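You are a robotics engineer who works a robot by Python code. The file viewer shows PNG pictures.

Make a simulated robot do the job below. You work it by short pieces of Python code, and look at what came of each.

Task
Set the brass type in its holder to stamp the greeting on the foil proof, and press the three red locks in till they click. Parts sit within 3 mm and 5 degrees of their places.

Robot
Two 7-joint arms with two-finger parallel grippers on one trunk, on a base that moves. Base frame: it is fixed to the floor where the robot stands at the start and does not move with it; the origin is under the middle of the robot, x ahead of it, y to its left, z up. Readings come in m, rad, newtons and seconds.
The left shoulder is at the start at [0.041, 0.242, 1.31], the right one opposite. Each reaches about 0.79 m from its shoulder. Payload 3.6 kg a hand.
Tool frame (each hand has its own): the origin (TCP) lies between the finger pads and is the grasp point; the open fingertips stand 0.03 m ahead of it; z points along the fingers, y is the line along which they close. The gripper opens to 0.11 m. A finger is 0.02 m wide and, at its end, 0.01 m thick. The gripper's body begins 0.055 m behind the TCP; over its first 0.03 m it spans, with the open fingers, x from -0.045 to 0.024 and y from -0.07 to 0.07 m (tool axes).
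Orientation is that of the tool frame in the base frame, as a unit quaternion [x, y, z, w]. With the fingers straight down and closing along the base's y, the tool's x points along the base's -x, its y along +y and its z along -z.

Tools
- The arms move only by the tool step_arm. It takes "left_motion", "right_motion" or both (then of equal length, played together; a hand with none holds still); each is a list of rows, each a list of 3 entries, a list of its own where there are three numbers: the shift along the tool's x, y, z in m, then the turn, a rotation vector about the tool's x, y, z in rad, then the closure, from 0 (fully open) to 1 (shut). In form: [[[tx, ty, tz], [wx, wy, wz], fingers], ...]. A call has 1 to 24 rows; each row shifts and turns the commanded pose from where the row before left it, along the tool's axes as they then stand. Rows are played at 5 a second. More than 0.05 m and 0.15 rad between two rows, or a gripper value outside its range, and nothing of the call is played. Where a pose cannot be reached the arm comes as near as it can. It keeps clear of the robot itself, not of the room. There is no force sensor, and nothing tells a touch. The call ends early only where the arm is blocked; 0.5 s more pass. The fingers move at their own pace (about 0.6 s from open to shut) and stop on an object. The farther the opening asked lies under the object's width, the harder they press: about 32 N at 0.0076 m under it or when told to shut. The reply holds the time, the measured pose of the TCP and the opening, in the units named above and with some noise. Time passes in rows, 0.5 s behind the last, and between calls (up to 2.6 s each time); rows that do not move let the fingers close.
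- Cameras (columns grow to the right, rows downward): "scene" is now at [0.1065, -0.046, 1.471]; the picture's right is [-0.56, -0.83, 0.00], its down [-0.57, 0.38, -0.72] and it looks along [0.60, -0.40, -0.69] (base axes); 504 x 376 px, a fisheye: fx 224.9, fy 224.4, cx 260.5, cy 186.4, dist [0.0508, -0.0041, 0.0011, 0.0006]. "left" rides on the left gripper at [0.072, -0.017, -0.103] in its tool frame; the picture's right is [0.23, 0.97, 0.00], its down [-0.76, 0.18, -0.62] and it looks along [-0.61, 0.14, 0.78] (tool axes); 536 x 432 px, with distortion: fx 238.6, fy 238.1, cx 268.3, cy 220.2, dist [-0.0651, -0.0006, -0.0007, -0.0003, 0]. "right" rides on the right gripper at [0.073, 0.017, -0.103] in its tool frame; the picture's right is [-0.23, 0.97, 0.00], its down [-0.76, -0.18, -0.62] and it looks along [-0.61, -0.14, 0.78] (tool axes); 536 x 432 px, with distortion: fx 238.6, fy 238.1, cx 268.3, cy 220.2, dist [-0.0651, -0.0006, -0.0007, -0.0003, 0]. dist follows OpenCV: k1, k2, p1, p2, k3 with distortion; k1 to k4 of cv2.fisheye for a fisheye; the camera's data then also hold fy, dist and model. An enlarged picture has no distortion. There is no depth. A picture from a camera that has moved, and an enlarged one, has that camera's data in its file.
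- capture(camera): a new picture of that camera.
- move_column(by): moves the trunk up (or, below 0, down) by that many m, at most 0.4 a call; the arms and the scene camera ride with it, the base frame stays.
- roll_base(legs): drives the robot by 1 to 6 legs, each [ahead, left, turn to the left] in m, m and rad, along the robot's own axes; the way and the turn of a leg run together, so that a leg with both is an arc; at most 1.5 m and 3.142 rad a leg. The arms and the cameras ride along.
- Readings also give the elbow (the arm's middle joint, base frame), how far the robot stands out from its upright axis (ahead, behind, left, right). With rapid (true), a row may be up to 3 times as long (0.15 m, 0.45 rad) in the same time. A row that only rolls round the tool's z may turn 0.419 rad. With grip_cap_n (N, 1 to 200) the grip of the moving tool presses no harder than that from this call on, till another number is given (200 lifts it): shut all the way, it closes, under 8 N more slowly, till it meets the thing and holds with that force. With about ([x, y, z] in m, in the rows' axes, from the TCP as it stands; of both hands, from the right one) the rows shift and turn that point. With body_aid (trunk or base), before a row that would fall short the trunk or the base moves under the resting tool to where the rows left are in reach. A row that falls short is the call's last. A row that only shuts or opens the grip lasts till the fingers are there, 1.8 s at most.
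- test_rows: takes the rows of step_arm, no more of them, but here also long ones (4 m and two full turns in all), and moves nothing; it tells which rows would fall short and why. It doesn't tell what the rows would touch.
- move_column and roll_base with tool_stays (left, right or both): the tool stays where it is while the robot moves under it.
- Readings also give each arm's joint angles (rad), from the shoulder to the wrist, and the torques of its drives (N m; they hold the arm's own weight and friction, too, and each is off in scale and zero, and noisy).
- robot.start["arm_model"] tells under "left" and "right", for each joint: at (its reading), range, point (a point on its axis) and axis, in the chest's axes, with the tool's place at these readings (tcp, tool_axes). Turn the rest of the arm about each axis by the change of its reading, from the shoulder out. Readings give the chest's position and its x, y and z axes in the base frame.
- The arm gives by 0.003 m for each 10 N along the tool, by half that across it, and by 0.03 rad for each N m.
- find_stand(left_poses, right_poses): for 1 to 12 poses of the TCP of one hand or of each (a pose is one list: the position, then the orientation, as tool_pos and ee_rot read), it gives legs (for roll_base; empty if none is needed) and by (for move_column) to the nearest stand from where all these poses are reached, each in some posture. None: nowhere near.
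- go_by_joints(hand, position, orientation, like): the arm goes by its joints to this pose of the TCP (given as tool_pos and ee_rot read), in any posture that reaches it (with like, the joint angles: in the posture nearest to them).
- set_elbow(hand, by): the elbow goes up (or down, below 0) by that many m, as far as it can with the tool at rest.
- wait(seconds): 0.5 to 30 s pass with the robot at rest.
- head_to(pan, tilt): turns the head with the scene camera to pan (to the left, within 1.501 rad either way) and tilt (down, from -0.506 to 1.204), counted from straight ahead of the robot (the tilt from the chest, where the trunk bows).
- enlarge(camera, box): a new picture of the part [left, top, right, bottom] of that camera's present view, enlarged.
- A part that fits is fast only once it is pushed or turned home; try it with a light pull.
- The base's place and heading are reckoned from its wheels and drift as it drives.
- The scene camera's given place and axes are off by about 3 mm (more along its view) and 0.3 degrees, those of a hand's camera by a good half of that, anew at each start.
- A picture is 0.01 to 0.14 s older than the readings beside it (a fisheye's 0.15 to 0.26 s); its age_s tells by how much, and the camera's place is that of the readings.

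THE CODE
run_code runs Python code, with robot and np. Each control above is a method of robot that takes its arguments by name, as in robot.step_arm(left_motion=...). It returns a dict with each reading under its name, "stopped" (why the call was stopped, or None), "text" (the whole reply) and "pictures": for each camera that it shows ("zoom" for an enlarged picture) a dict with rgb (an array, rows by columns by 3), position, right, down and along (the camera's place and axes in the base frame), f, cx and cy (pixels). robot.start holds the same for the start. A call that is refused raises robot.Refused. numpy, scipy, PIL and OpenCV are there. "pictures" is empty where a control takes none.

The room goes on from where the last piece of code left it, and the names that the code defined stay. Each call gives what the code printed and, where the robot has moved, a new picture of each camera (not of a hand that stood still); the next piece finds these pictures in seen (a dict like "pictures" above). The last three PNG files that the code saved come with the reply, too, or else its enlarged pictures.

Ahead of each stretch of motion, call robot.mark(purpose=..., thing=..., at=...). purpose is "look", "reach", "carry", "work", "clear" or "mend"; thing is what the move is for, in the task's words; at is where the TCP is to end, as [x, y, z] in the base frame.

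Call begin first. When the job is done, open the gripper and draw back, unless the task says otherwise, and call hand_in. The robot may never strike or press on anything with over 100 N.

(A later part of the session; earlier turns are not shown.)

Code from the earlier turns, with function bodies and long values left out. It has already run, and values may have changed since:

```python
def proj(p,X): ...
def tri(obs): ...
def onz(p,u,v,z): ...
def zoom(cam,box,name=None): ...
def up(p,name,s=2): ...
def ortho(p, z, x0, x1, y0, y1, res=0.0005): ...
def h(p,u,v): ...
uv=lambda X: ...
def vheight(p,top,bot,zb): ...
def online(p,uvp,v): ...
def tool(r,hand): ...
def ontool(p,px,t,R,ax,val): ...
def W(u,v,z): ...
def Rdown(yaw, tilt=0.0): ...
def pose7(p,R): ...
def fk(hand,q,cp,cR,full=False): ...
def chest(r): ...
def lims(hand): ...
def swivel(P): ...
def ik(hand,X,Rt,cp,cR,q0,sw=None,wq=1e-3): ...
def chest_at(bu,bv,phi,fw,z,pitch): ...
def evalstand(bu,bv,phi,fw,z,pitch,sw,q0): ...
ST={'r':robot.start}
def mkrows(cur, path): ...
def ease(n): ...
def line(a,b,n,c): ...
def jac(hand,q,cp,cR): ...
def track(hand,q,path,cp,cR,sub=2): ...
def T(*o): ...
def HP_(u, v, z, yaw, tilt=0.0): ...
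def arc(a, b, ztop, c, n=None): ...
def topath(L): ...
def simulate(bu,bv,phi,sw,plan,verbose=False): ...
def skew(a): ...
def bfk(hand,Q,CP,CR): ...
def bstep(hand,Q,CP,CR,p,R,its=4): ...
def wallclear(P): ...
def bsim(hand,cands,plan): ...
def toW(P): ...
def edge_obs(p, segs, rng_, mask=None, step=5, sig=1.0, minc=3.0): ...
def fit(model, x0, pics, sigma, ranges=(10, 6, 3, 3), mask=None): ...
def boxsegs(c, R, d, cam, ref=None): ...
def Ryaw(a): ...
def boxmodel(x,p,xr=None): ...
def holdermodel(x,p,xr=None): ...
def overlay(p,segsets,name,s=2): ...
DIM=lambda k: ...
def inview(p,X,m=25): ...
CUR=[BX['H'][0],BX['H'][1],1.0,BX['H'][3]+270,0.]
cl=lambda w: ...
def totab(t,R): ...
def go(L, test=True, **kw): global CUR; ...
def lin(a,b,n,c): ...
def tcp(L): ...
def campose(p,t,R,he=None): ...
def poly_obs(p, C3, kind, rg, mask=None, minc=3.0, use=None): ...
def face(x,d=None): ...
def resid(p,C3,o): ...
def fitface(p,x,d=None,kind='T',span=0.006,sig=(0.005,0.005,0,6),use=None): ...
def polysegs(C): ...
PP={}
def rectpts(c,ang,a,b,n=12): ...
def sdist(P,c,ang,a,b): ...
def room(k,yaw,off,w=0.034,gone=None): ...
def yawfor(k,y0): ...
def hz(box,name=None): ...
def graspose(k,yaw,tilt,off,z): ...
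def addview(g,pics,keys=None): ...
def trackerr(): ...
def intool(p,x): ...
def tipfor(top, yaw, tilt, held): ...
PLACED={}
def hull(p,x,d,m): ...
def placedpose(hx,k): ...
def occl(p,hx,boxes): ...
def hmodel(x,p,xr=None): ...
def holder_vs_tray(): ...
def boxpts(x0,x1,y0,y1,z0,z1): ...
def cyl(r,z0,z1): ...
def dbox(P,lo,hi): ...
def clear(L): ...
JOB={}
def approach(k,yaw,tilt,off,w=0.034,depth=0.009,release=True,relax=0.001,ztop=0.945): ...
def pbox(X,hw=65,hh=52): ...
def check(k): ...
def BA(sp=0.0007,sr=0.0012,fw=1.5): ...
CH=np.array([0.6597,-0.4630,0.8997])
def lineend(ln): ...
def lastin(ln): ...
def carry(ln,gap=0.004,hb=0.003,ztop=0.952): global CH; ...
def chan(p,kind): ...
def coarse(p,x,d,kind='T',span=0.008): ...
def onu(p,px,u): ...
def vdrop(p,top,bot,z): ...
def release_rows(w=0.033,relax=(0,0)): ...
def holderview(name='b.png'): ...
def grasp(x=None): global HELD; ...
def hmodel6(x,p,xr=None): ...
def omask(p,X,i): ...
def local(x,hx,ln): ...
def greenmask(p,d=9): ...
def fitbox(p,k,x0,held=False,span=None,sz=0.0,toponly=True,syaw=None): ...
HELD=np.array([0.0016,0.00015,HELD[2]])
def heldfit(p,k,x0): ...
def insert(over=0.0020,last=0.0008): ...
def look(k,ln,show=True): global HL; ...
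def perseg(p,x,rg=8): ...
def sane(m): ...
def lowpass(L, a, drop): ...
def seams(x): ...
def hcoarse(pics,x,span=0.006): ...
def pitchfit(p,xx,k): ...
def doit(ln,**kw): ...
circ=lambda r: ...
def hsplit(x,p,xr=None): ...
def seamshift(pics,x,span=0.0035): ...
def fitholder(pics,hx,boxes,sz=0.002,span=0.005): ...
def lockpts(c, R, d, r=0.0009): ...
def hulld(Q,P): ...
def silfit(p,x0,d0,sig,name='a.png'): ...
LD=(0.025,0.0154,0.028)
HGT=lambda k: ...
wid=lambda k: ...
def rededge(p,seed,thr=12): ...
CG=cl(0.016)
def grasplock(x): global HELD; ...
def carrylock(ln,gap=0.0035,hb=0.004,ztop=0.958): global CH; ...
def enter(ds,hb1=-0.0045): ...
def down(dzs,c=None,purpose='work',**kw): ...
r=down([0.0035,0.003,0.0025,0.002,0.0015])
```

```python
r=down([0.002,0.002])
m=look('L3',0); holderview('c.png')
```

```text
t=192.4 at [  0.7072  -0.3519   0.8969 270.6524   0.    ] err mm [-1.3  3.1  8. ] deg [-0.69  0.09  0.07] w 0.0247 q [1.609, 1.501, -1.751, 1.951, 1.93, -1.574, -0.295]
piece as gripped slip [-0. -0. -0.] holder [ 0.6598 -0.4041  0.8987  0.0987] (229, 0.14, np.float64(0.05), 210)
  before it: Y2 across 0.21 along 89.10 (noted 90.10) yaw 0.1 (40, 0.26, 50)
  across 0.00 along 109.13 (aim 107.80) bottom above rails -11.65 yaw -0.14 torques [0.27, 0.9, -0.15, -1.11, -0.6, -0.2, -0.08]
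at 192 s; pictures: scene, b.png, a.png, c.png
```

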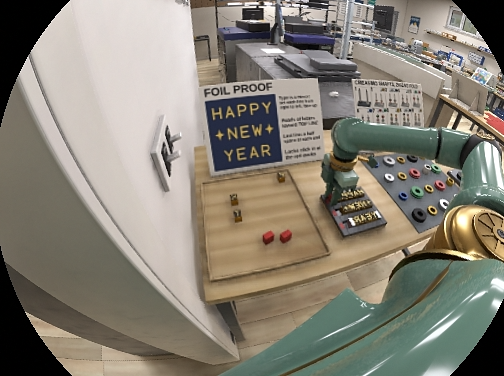

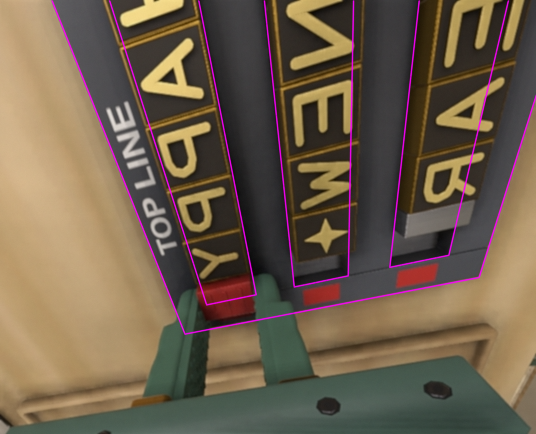

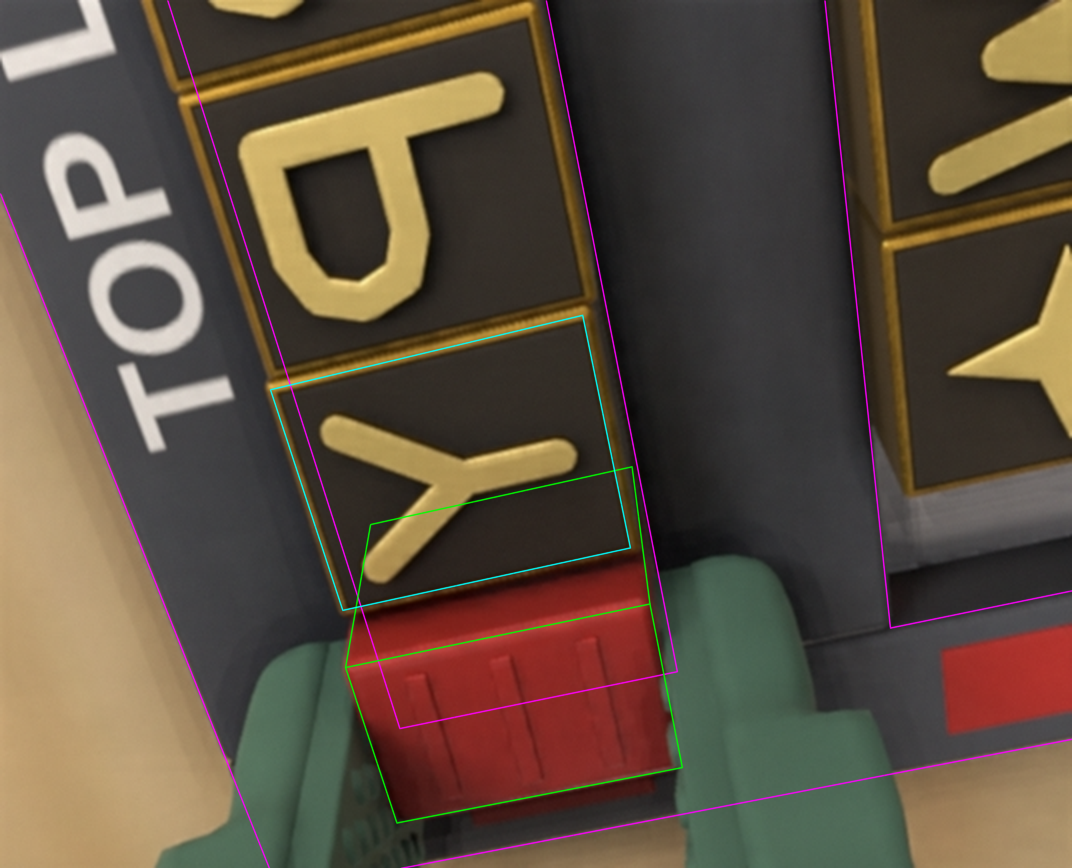

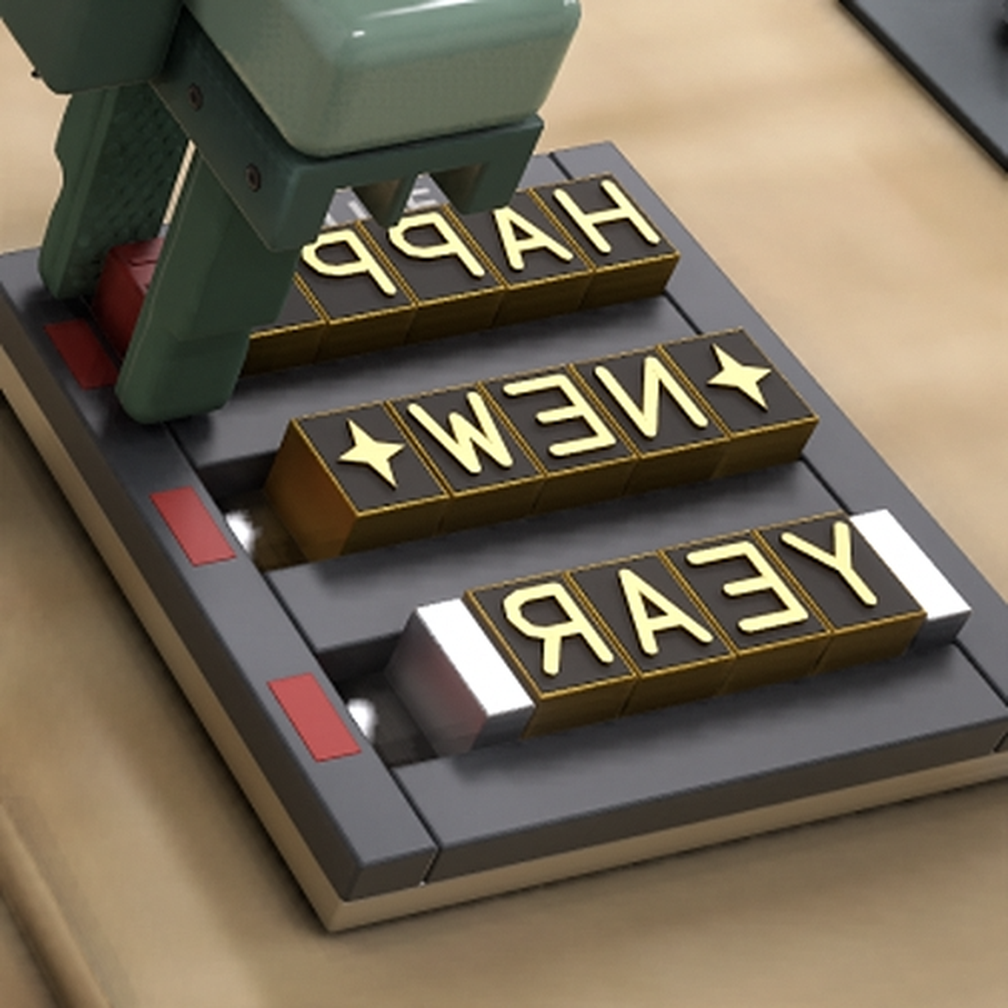

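```python
zs=totab(*tool(ST['r'],'right'))[2]; print(zs)
d=zs+0.0025-CUR[2]
r=down([-d*0.45,-d*0.33,-d*0.22])
print('tip rose by %.2f mm'%((totab(*tool(r,'right'))[2]-zs)*1e3))
m=look('L3',0); holderview('c.png')
```

```text
0.9049000600207672
t=193.2 at [  0.7072  -0.3519   0.9074 270.6524   0.    ] err mm [-1.4  3.  -2.5] deg [-0.6   0.16 -0.02] w 0.0247 q [1.609, 1.506, -1.747, 1.96, 1.932, -1.58, -0.291]
tip rose by 0.00 mm
piece as gripped slip [-0.  0.  0.] holder [ 0.6598 -0.4042  0.8986  0.2049] (228, 0.14, np.float64(0.0), 211)
  before it: Y2 across 0.19 along 89.07 (noted 90.10) yaw 0.0 (40, 0.26, 48)
  across 0.06 along 109.02 (aim 107.80) bottom above rails -11.63 yaw -0.15 torques [7.62, 3.99, 6.53, -0.58, -0.7, -1.1, -0.02]
at 193 s; pictures: scene, b.png, a.png, c.png
```

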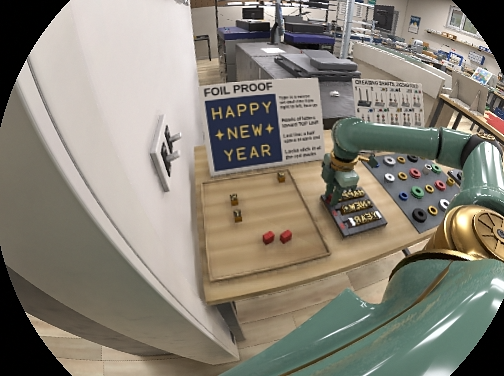

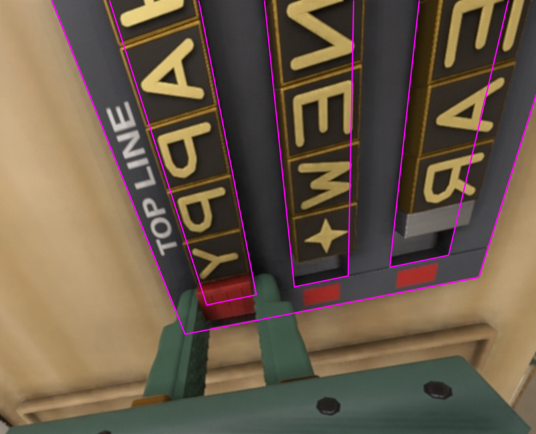

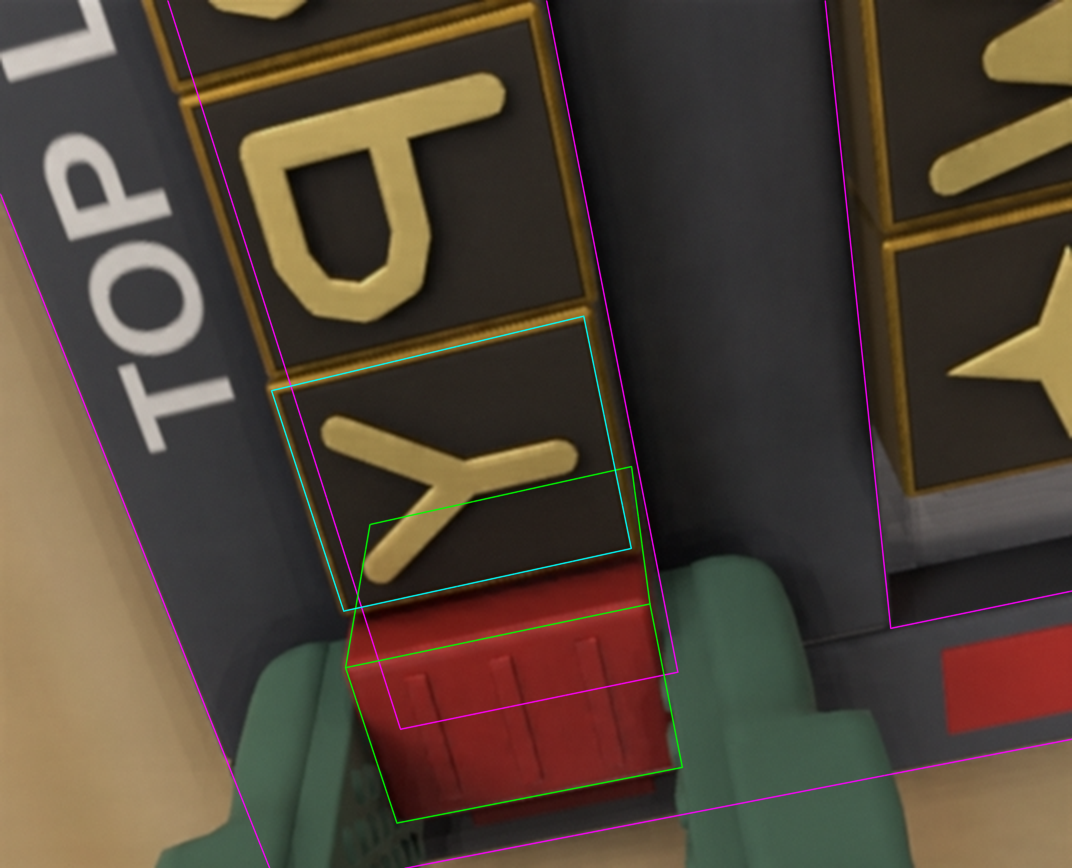

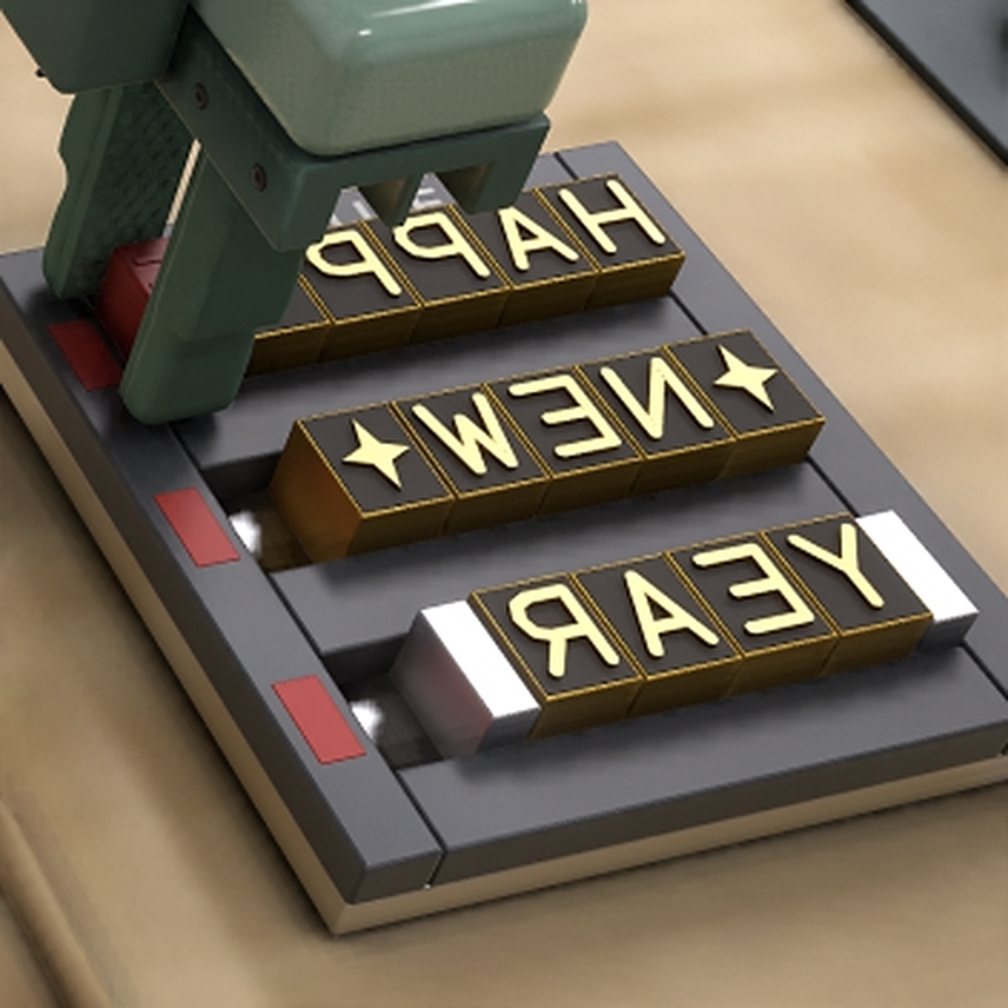

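```python
PLACED['L3']=(0,0.109)
PP['L1']=np.r_[0.6333,-0.1415,0.9094,-70.2]; PP['L2']=np.r_[0.6260,-0.1842,0.9094,-69.9]
for k in ('L1','L2'):
    for off in (0.003,0.004,0.005):
        print(k,off,room(k,yawfor(k,200),off,0.034))
```

```text
L1 0.003 [(np.float64(6.9), 'L2'), (np.float64(42.7), 'L2')]
L1 0.004 [(np.float64(7.9), 'L2'), (np.float64(42.9), 'L2')]
L1 0.005 [(np.float64(8.9), 'L2'), (np.float64(43.1), 'L2')]
L2 0.003 [(np.float64(1.0), 'L1'), (np.float64(42.1), 'L1')]
L2 0.004 [(np.float64(-0.0), 'L1'), (np.float64(42.1), 'L1')]
L2 0.005 [(np.float64(-1.0), 'L1'), (np.float64(42.1), 'L1')]
at 193 s; pictures: none, as the robot has not moved
```

```python
_check=check
def check(k):
    if k[0]!='L': return _check(k)
    p=hz(pbox(W(*PP[k][:3])))
    y,e=silfit(p,PP[k],LD,[.003,.003,0,3,0,0,0],'a.png'); x=y[:4]
    print(k,'seen',x,e,'shift',(x-PP[k])*[1e3,1e3,1e3,1]); JOB['x']=x; JOB['p']=p; return x
x=approach('L1',200,0,0.004,w=0.034,depth=0.010,relax=(0.0,0.0),ztop=0.95)
holderview()
```

```text
room (np.float64(7.9), 'L2') clear [117 102 181]
t=194.0 at [  0.7072  -0.3519   0.9074 270.6524   0.    ] err mm [-1.4  0.  -1.6] deg [-0.69  0.16 -0.02] w 0.0345 q [1.609, 1.51, -1.745, 1.958, 1.936, -1.581, -0.295]
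t=196.9 at [  0.6371  -0.1401   0.9234 199.8      0.    ] err mm [ 1.1  0.5 -0.9] deg [-0.85  0.01 -0.11] w 0.0345 q [1.738, 0.976, -1.868, 2.197, 1.908, -1.602, 1.723]
L1 seen [  0.635   -0.1411   0.9094 -70.4679] (250, 1.27) shift [ 1.726   0.3831  0.     -0.2679]
at 197 s; pictures: scene, right, a.png, b.png
```

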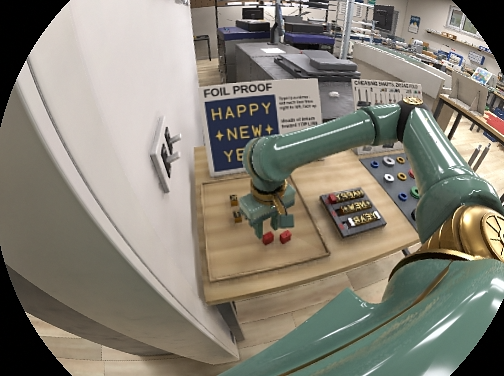

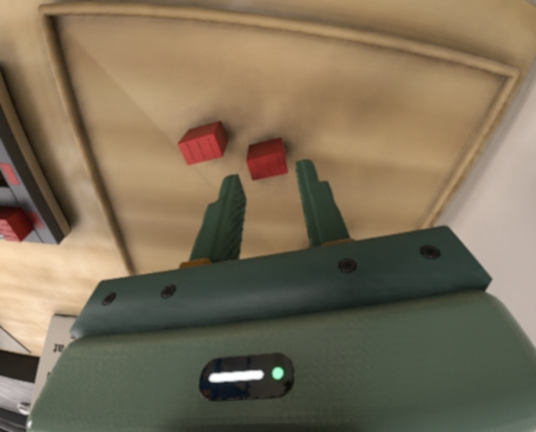

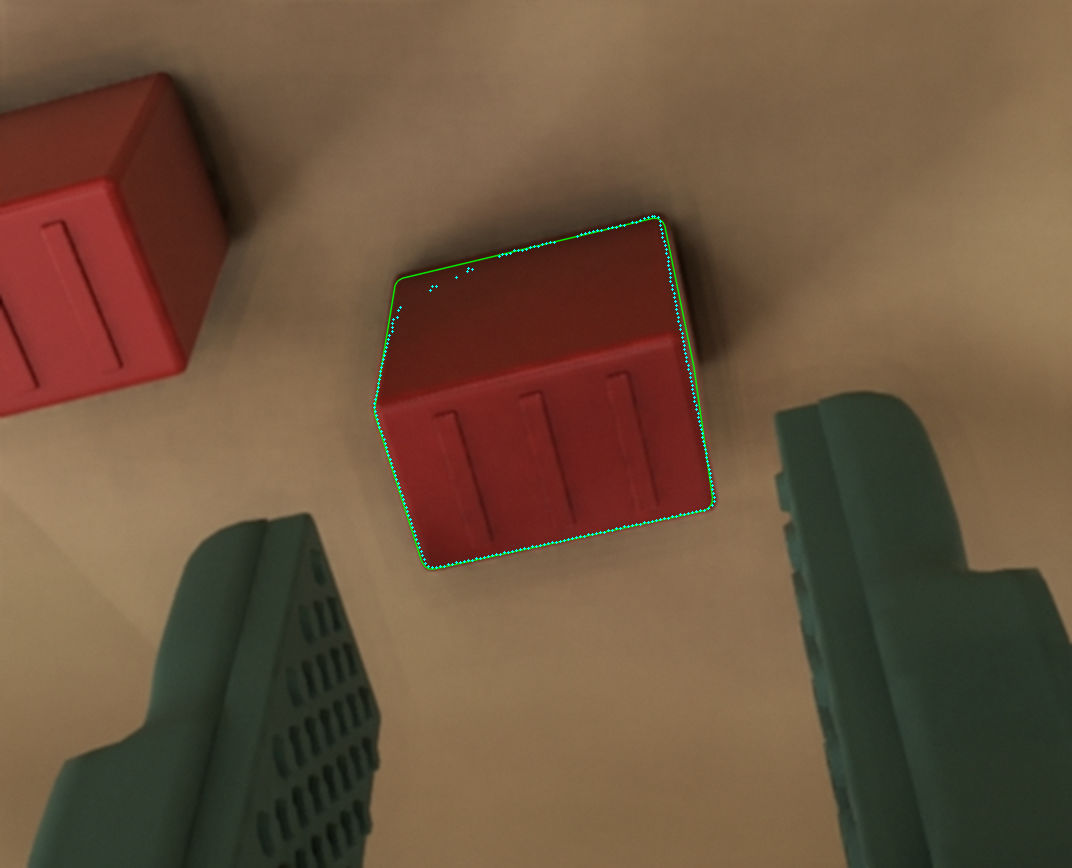

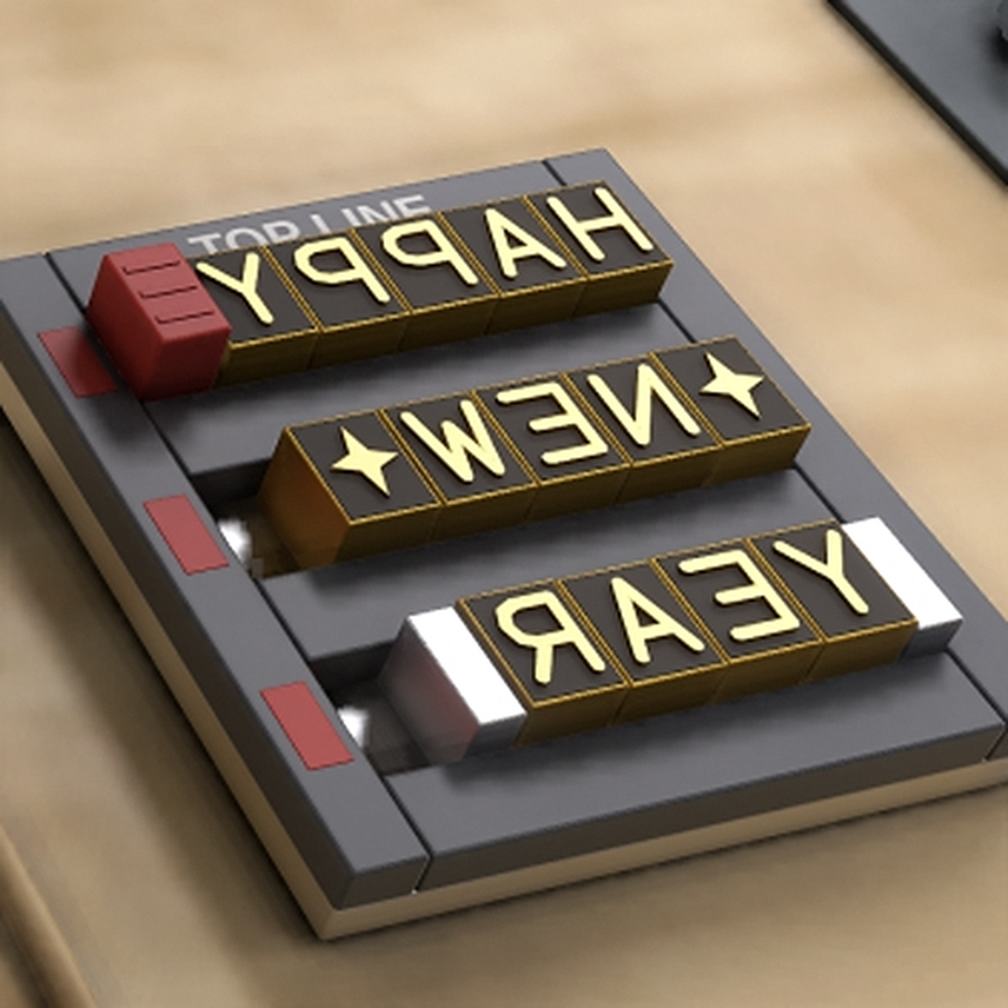

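```python
grasplock(JOB['x']); HELD[1]=0.0001
assert 0.0235<ST['r']['right_grip_width']<0.026 and 0.002<HELD[0]<0.007
m=carrylock(1,gap=0.0035,ztop=0.962)
holderview('b.png')
```

```text
t=198.4 at [  0.6382  -0.14     0.8998 199.5321   0.    ] err mm [ 0.6  1.6 -0.4] deg [-0.47  0.01 -0.23] w 0.0243 q [1.679, 0.962, -1.876, 2.169, 1.836, -1.56, 1.705]
free z [ 634.3034 -140.2458  908.3985 -430.4182   25.       15.4      28.    ] (252, 0.97) [ 4.9376 -0.2051 20.9997] yaw in hand 0.5192923245233487
on tray [ 633.7718 -140.2806  909.4    -430.5974   25.       15.4      28.    ] (252, 1.19) [ 5.4513 -0.0604 19.9987] yaw in hand 0.3400542569443701
t=201.6 at [  0.6613  -0.3476   0.922  270.       0.    ] err mm [ 0.7  1.9 -1.2] deg [-0.36  0.09  0.07] w 0.0243 q [1.658, 1.609, -1.777, 2.145, 1.927, -1.63, -0.182]
piece as gripped slip [ 0.  0. -0.] holder [ 0.6607 -0.4047  0.8996  0.031 ] (200, 0.27, np.float64(0.0), 250)
  before it: S1 across -0.63 along 89.62 (noted 90.20) yaw 0.0 (40, 0.31, 49)
  across 1.20 along 111.94 (aim 107.90) bottom above rails 3.22 yaw -0.39 torques [6.96, 1.11, 6.15, 0.81, 0.04, -0.07, 0.01]
  CH error [-1.2 -0.5  0.8]
at 202 s; pictures: scene, right, c.png, a.png, b.png
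```

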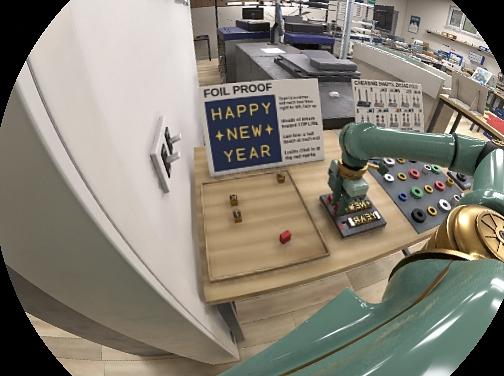

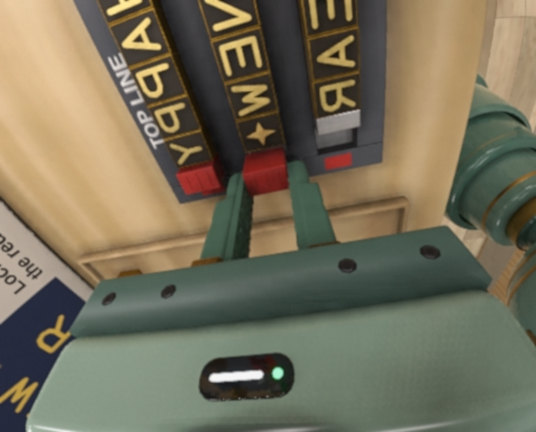

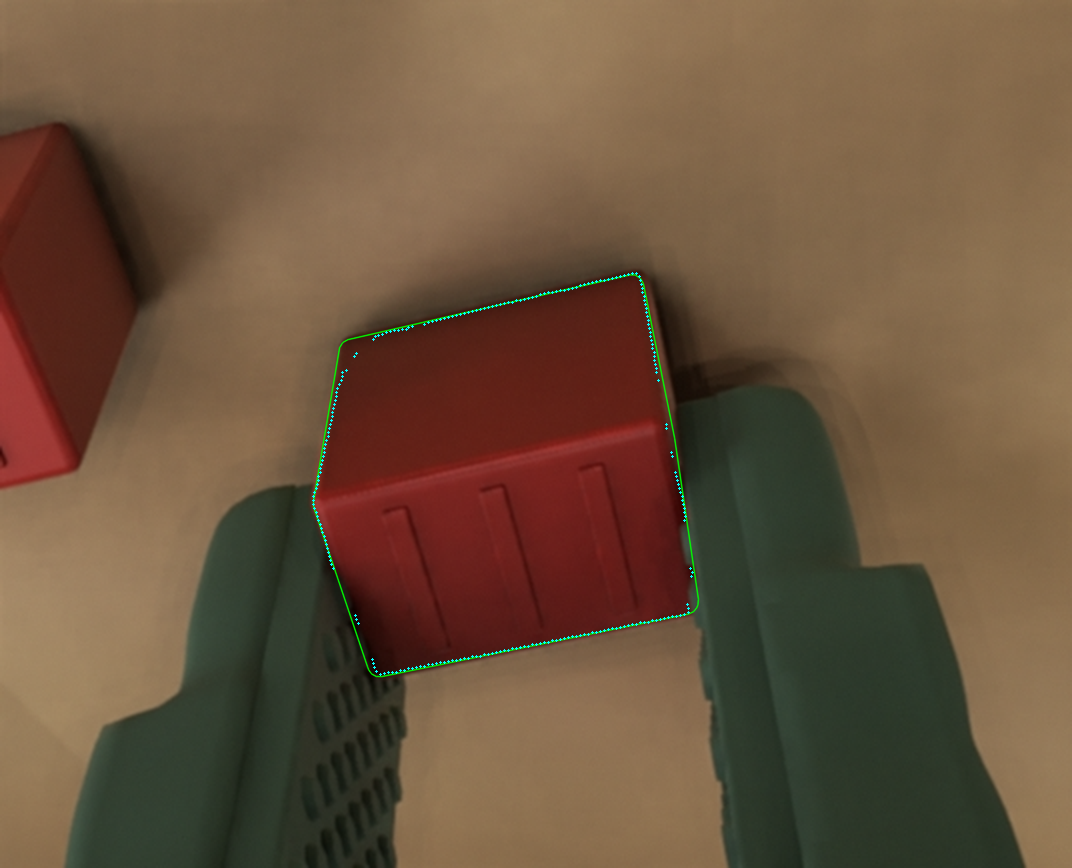

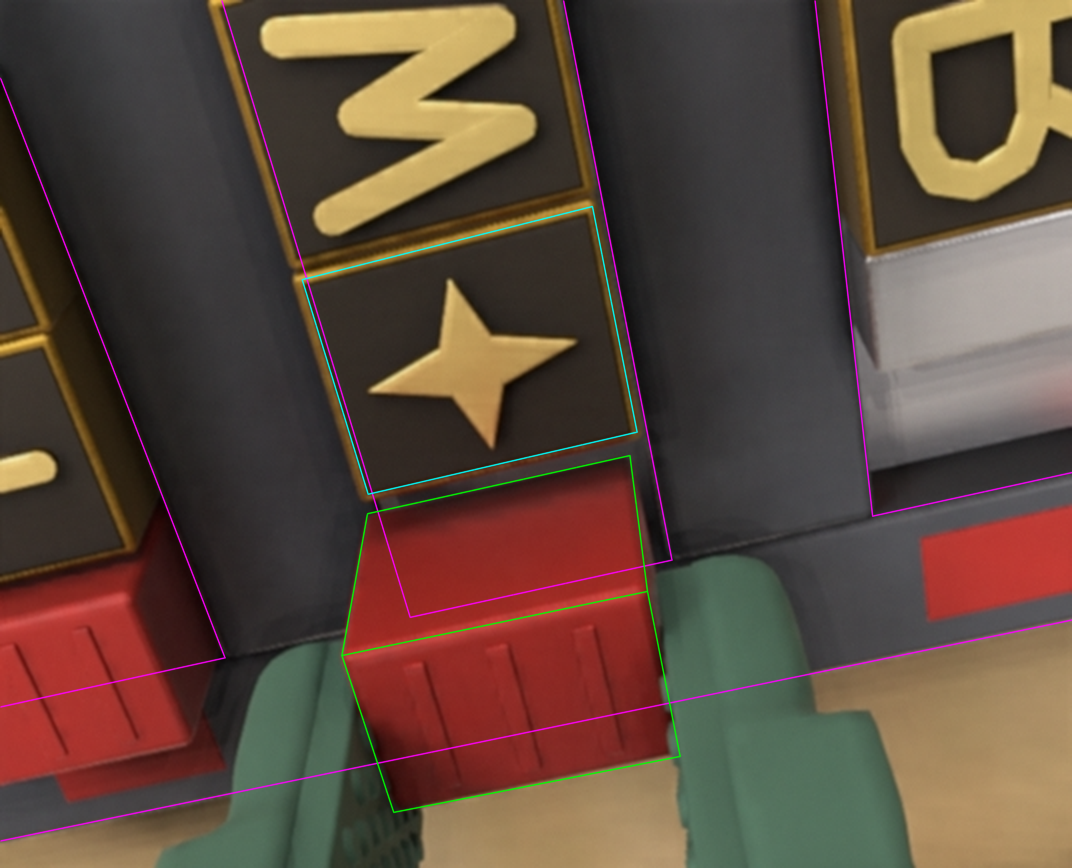

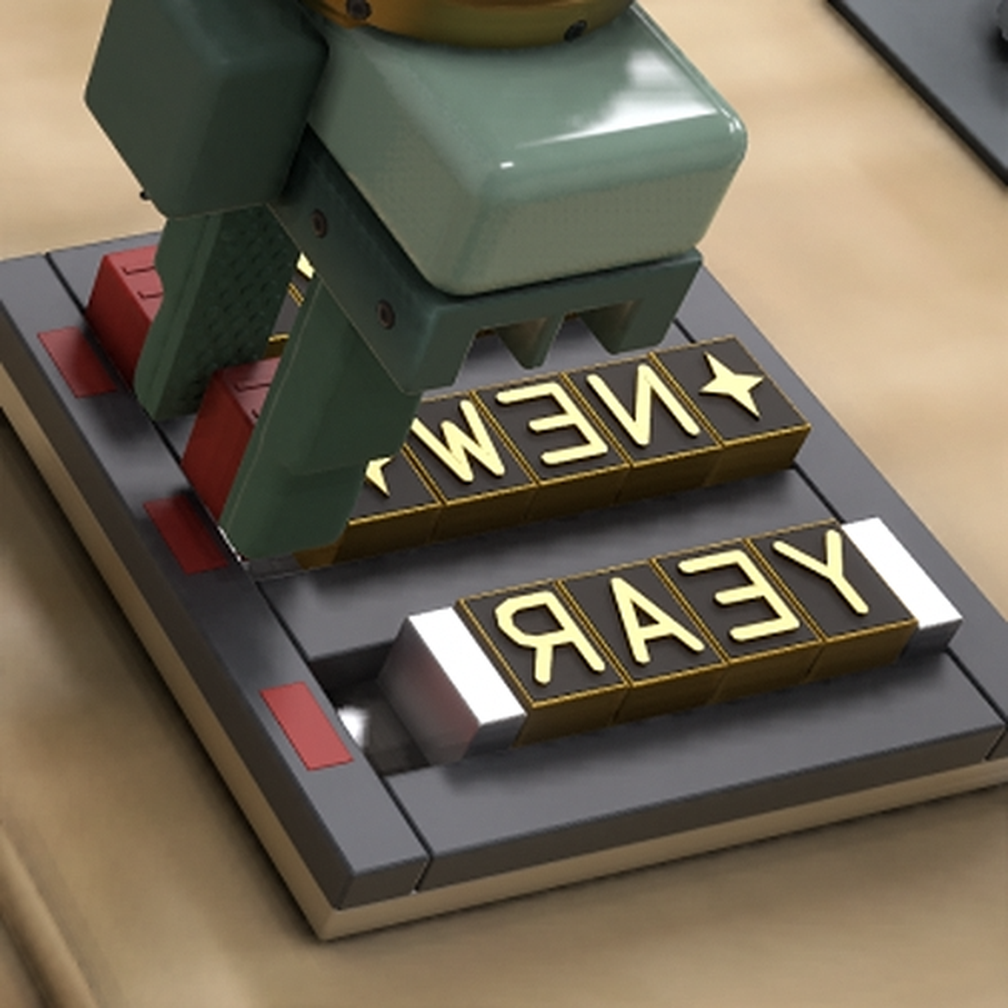

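```python
JOB['m']['du']=0.0014
m=enter(-0.0043)
holderview('c.png')
```

```text
t=202.5 at [  0.6599  -0.3517   0.9143 270.3917   0.    ] err mm [0.2 1.9 1.8] deg [-0.84  0.16 -0.02] w 0.0243 q [1.644, 1.621, -1.784, 2.143, 1.908, -1.606, -0.204]
piece as gripped slip [-0. -0. -0.] holder [ 0.6609 -0.405   0.8994  0.0276] (196, 0.25, np.float64(0.0), 207)
  before it: S1 across -0.73 along 89.83 (noted 90.20) yaw 0.1 (39, 0.06, 55)
  across -0.90 along 108.05 (aim 107.90) bottom above rails -1.31 yaw -0.48 torques [4.39, 1.08, 4.52, -0.28, -0.42, -0.31, -0.09]
at 203 s; pictures: scene, right, b.png, a.png, c.png
```

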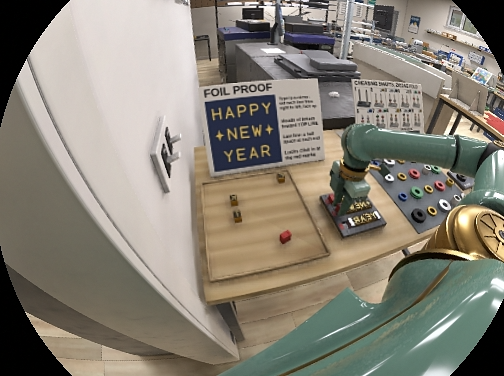

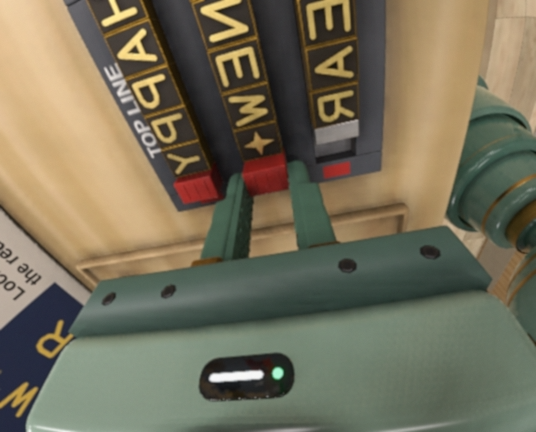

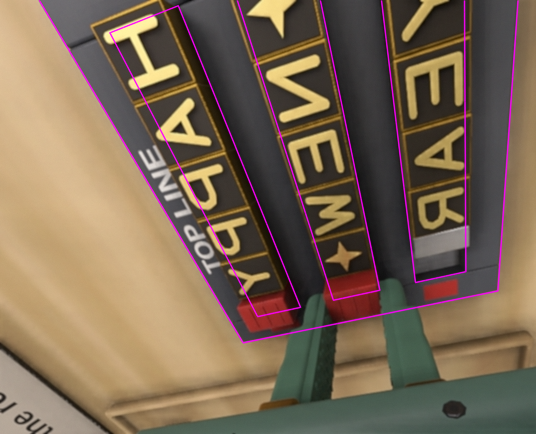

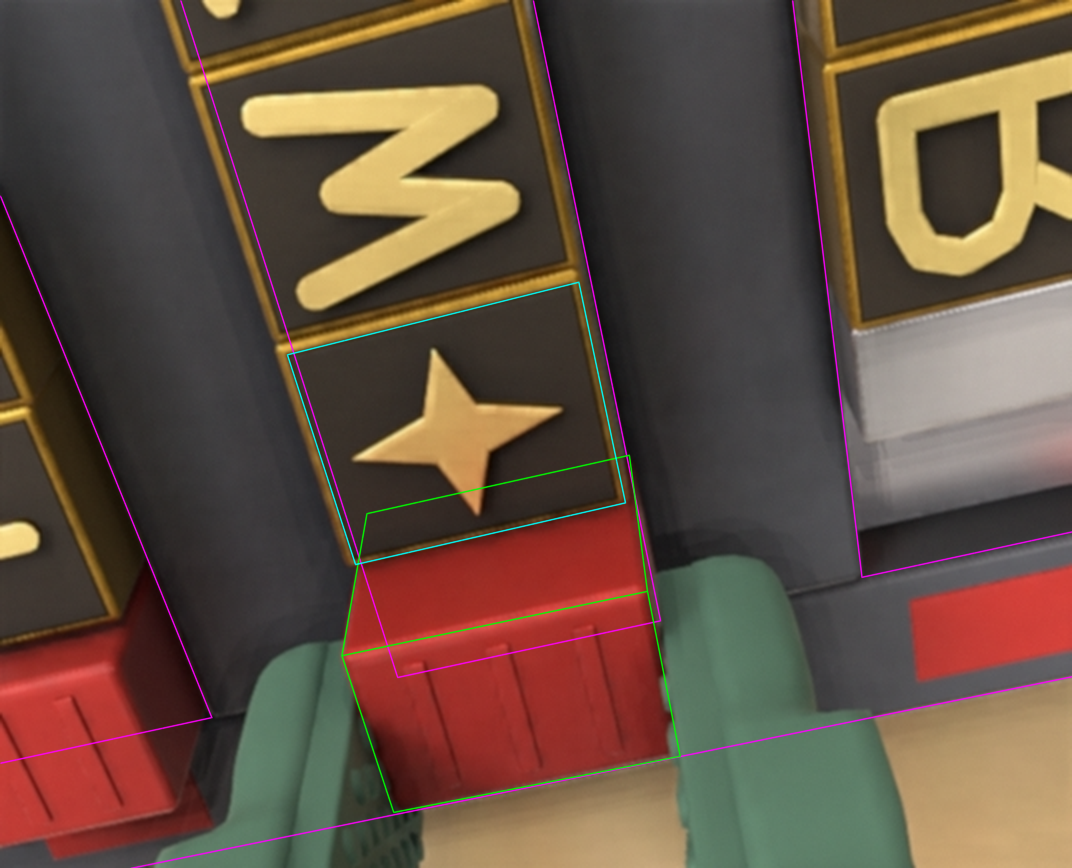

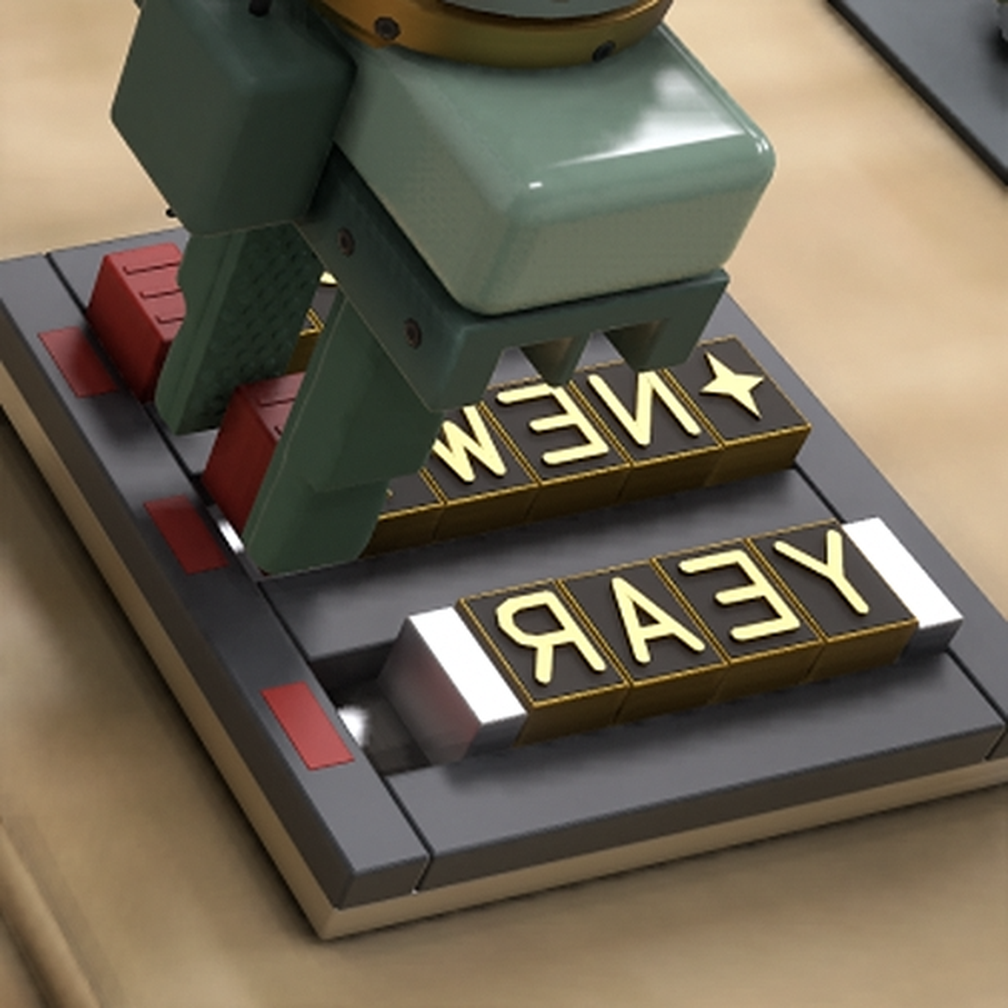

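```python
a=np.array(CUR)
L=[tuple(a+[0.0006,0,0.0028,0.2,0])+(CG,),tuple(a+[0.0010,0,0.0028,0.3,0])+(CG,),tuple(a+[0.0010,0.0001,0.0008,0.3,0])+(CG,),tuple(a+[0.0010,0.0003,-0.0012,0.3,0])+(CG,)]
robot.mark(purpose='mend',thing='red lock',at=tcp(L[-1])); go(L)
m=look('L1',1)
```

```text
t=203.6 at [  0.6609  -0.3514   0.9131 270.6917   0.    ] err mm [ 0.   1.8 -1.1] deg [-0.64  0.23 -0.11] w 0.0243 q [1.639, 1.614, -1.787, 2.138, 1.899, -1.595, -0.213]
piece as gripped slip [-0. -0.  0.] holder [ 0.6607 -0.405   0.8982  0.0255] (193, 0.22, np.float64(0.0), 162)
  before it: S1 across 0.01 along 89.36 (noted 90.20) yaw 0.0 (40, 0.31, 53)
  across 0.24 along 108.28 (aim 107.90) bottom above rails -4.26 yaw 0.03 torques [6.06, 0.9, 5.92, 0.74, -0.11, 0.05, -0.05]
at 204 s; pictures: scene, right, b.png, a.png
```

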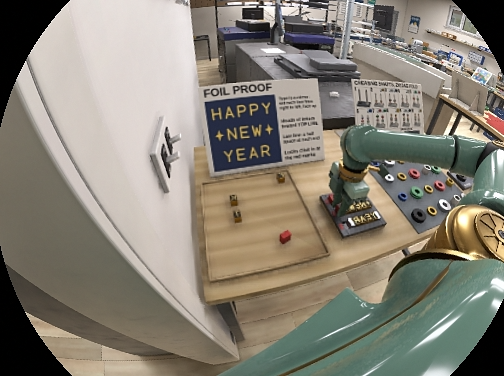

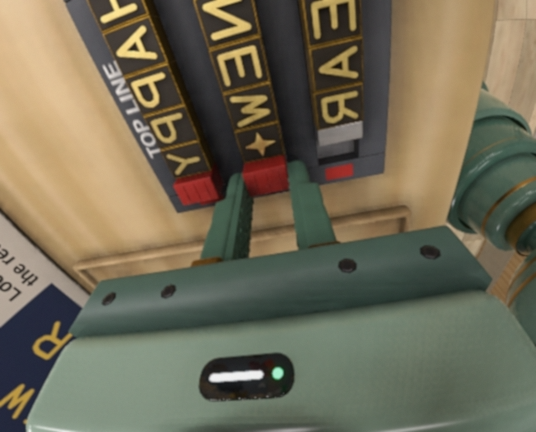

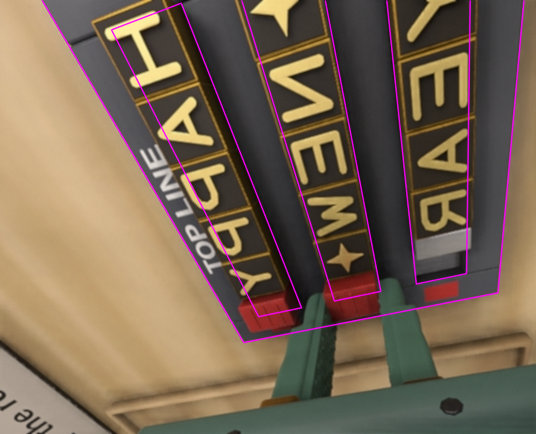

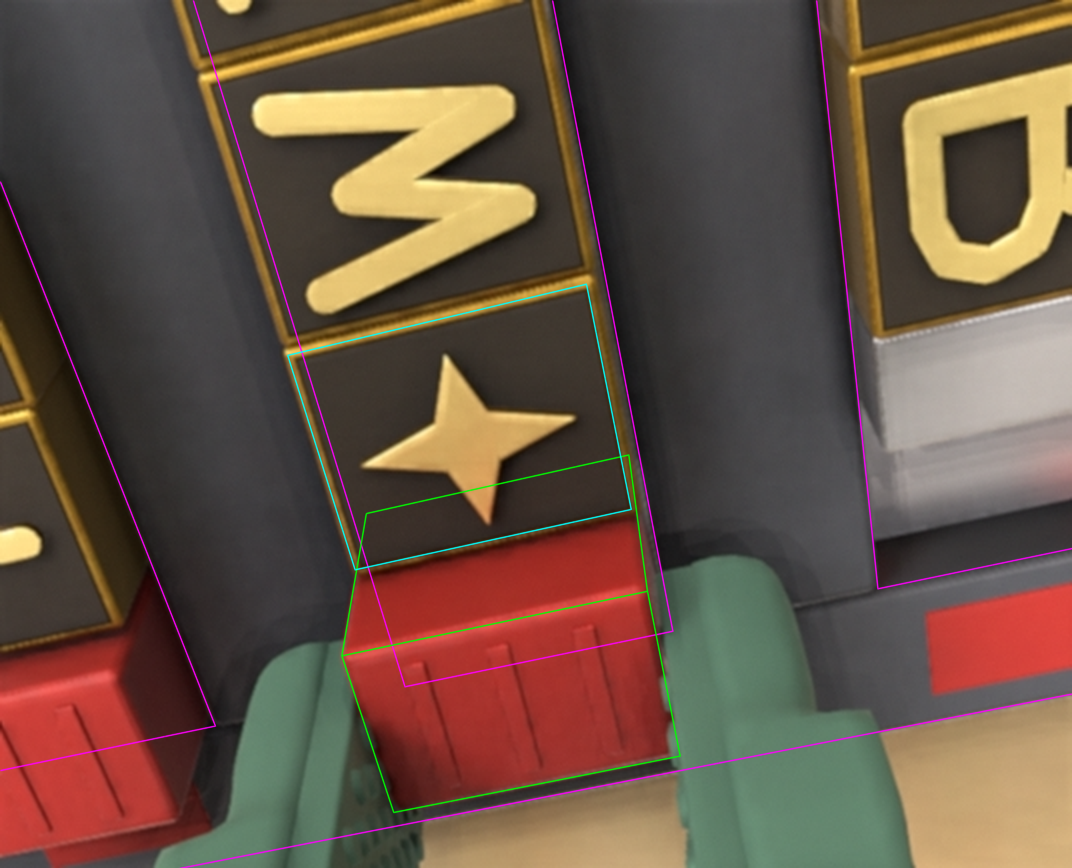

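```python
r=down([0.0035,0.0035,0.003,0.0025,0.002,0.0015])
m=look('L1',1)
```

```text
t=205.0 at [  0.6609  -0.3514   0.8971 270.6917   0.    ] err mm [-0.5  2.1  9.3] deg [-0.64  0.2   0.3 ] w 0.0244 q [1.618, 1.606, -1.794, 2.129, 1.871, -1.562, -0.223]
piece as gripped slip [ 0. -0. -0.] holder [ 0.6603 -0.4054  0.8993  0.0296] (197, 0.15, np.float64(0.05), 136)
  before it: S1 across -0.68 along 89.36 (noted 90.20) yaw 0.1 (40, 0.3, 52)
  across -0.04 along 108.95 (aim 107.90) bottom above rails -10.91 yaw 0.02 torques [-0.57, -0.16, -0.28, -0.37, -0.16, 0.41, -0.04]
at 205 s; pictures: scene, right, b.png, a.png
```

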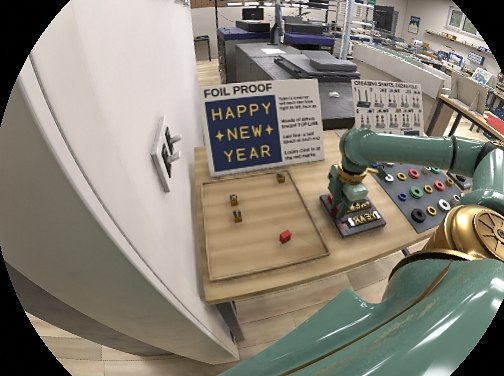

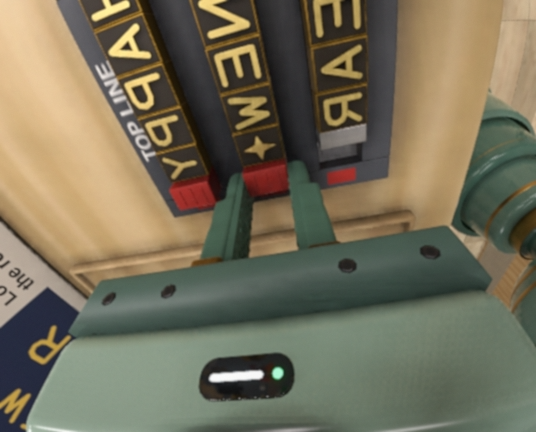

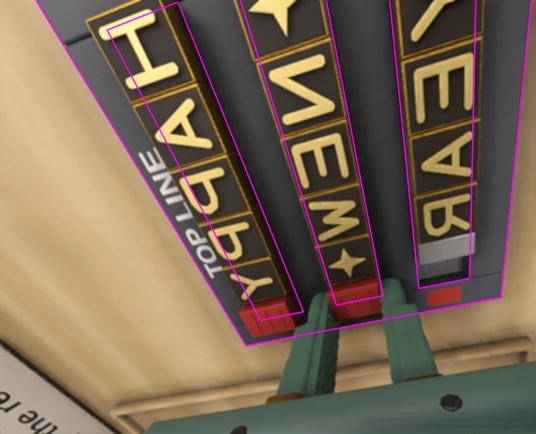

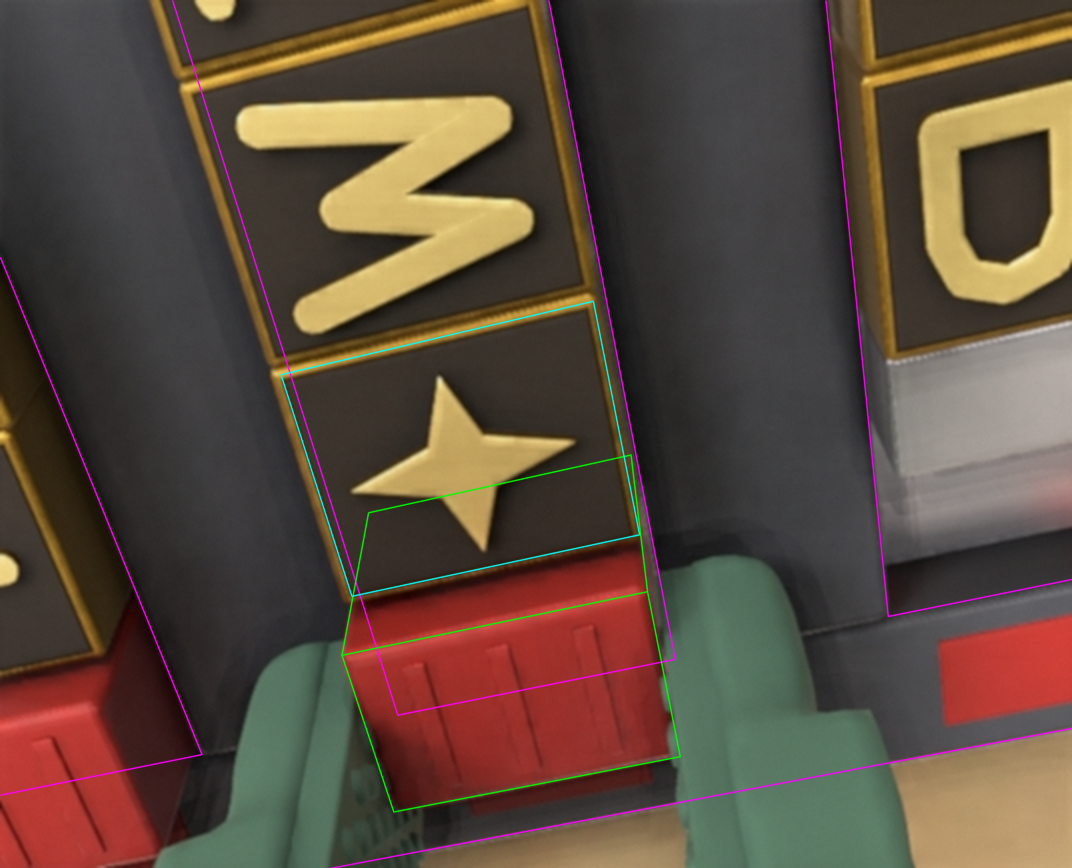

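```python
def pull(dz=0.0033,dv=0.0):
    zs=totab(*tool(ST['r'],'right'))[2]; a=np.array(CUR); d=zs+dz-a[2]
    L=[tuple(a+[0,dv*f,d*f,0,0])+(CG,) for f in (0.45,0.78,1.0)]
    robot.mark(purpose='work',thing='red lock',at=tcp(L[-1])); r=go(L)
    print('tip rose by %.2f mm'%((totab(*tool(r,'right'))[2]-zs)*1e3)); return look(JOB['k'],JOB['ln'])
m=pull(0.0033,0.0007)
```

```text
t=206.1 at [  0.6609  -0.3507   0.9097 270.6917   0.    ] err mm [-1.5  1.3  2.4] deg [-0.64  0.16 -0.02] w 0.0243 q [1.621, 1.611, -1.78, 2.136, 1.89, -1.583, -0.216]
tip rose by 5.70 mm
piece as gripped slip [-0.  0.  0.] holder [ 0.6583 -0.4035  0.8987 -0.1216] (191, 0.37, np.float64(0.05), 103)
  before it: S1 across 0.97 along 88.98 (noted 90.20) yaw 0.2 (40, 0.06, 64)
  across 0.92 along 106.91 (aim 107.90) bottom above rails -4.66 yaw 0.17 torques [6.81, 0.49, 5.95, 0.47, -0.01, -0.06, 0.01]
at 206 s; pictures: scene, right, b.png, a.png
```

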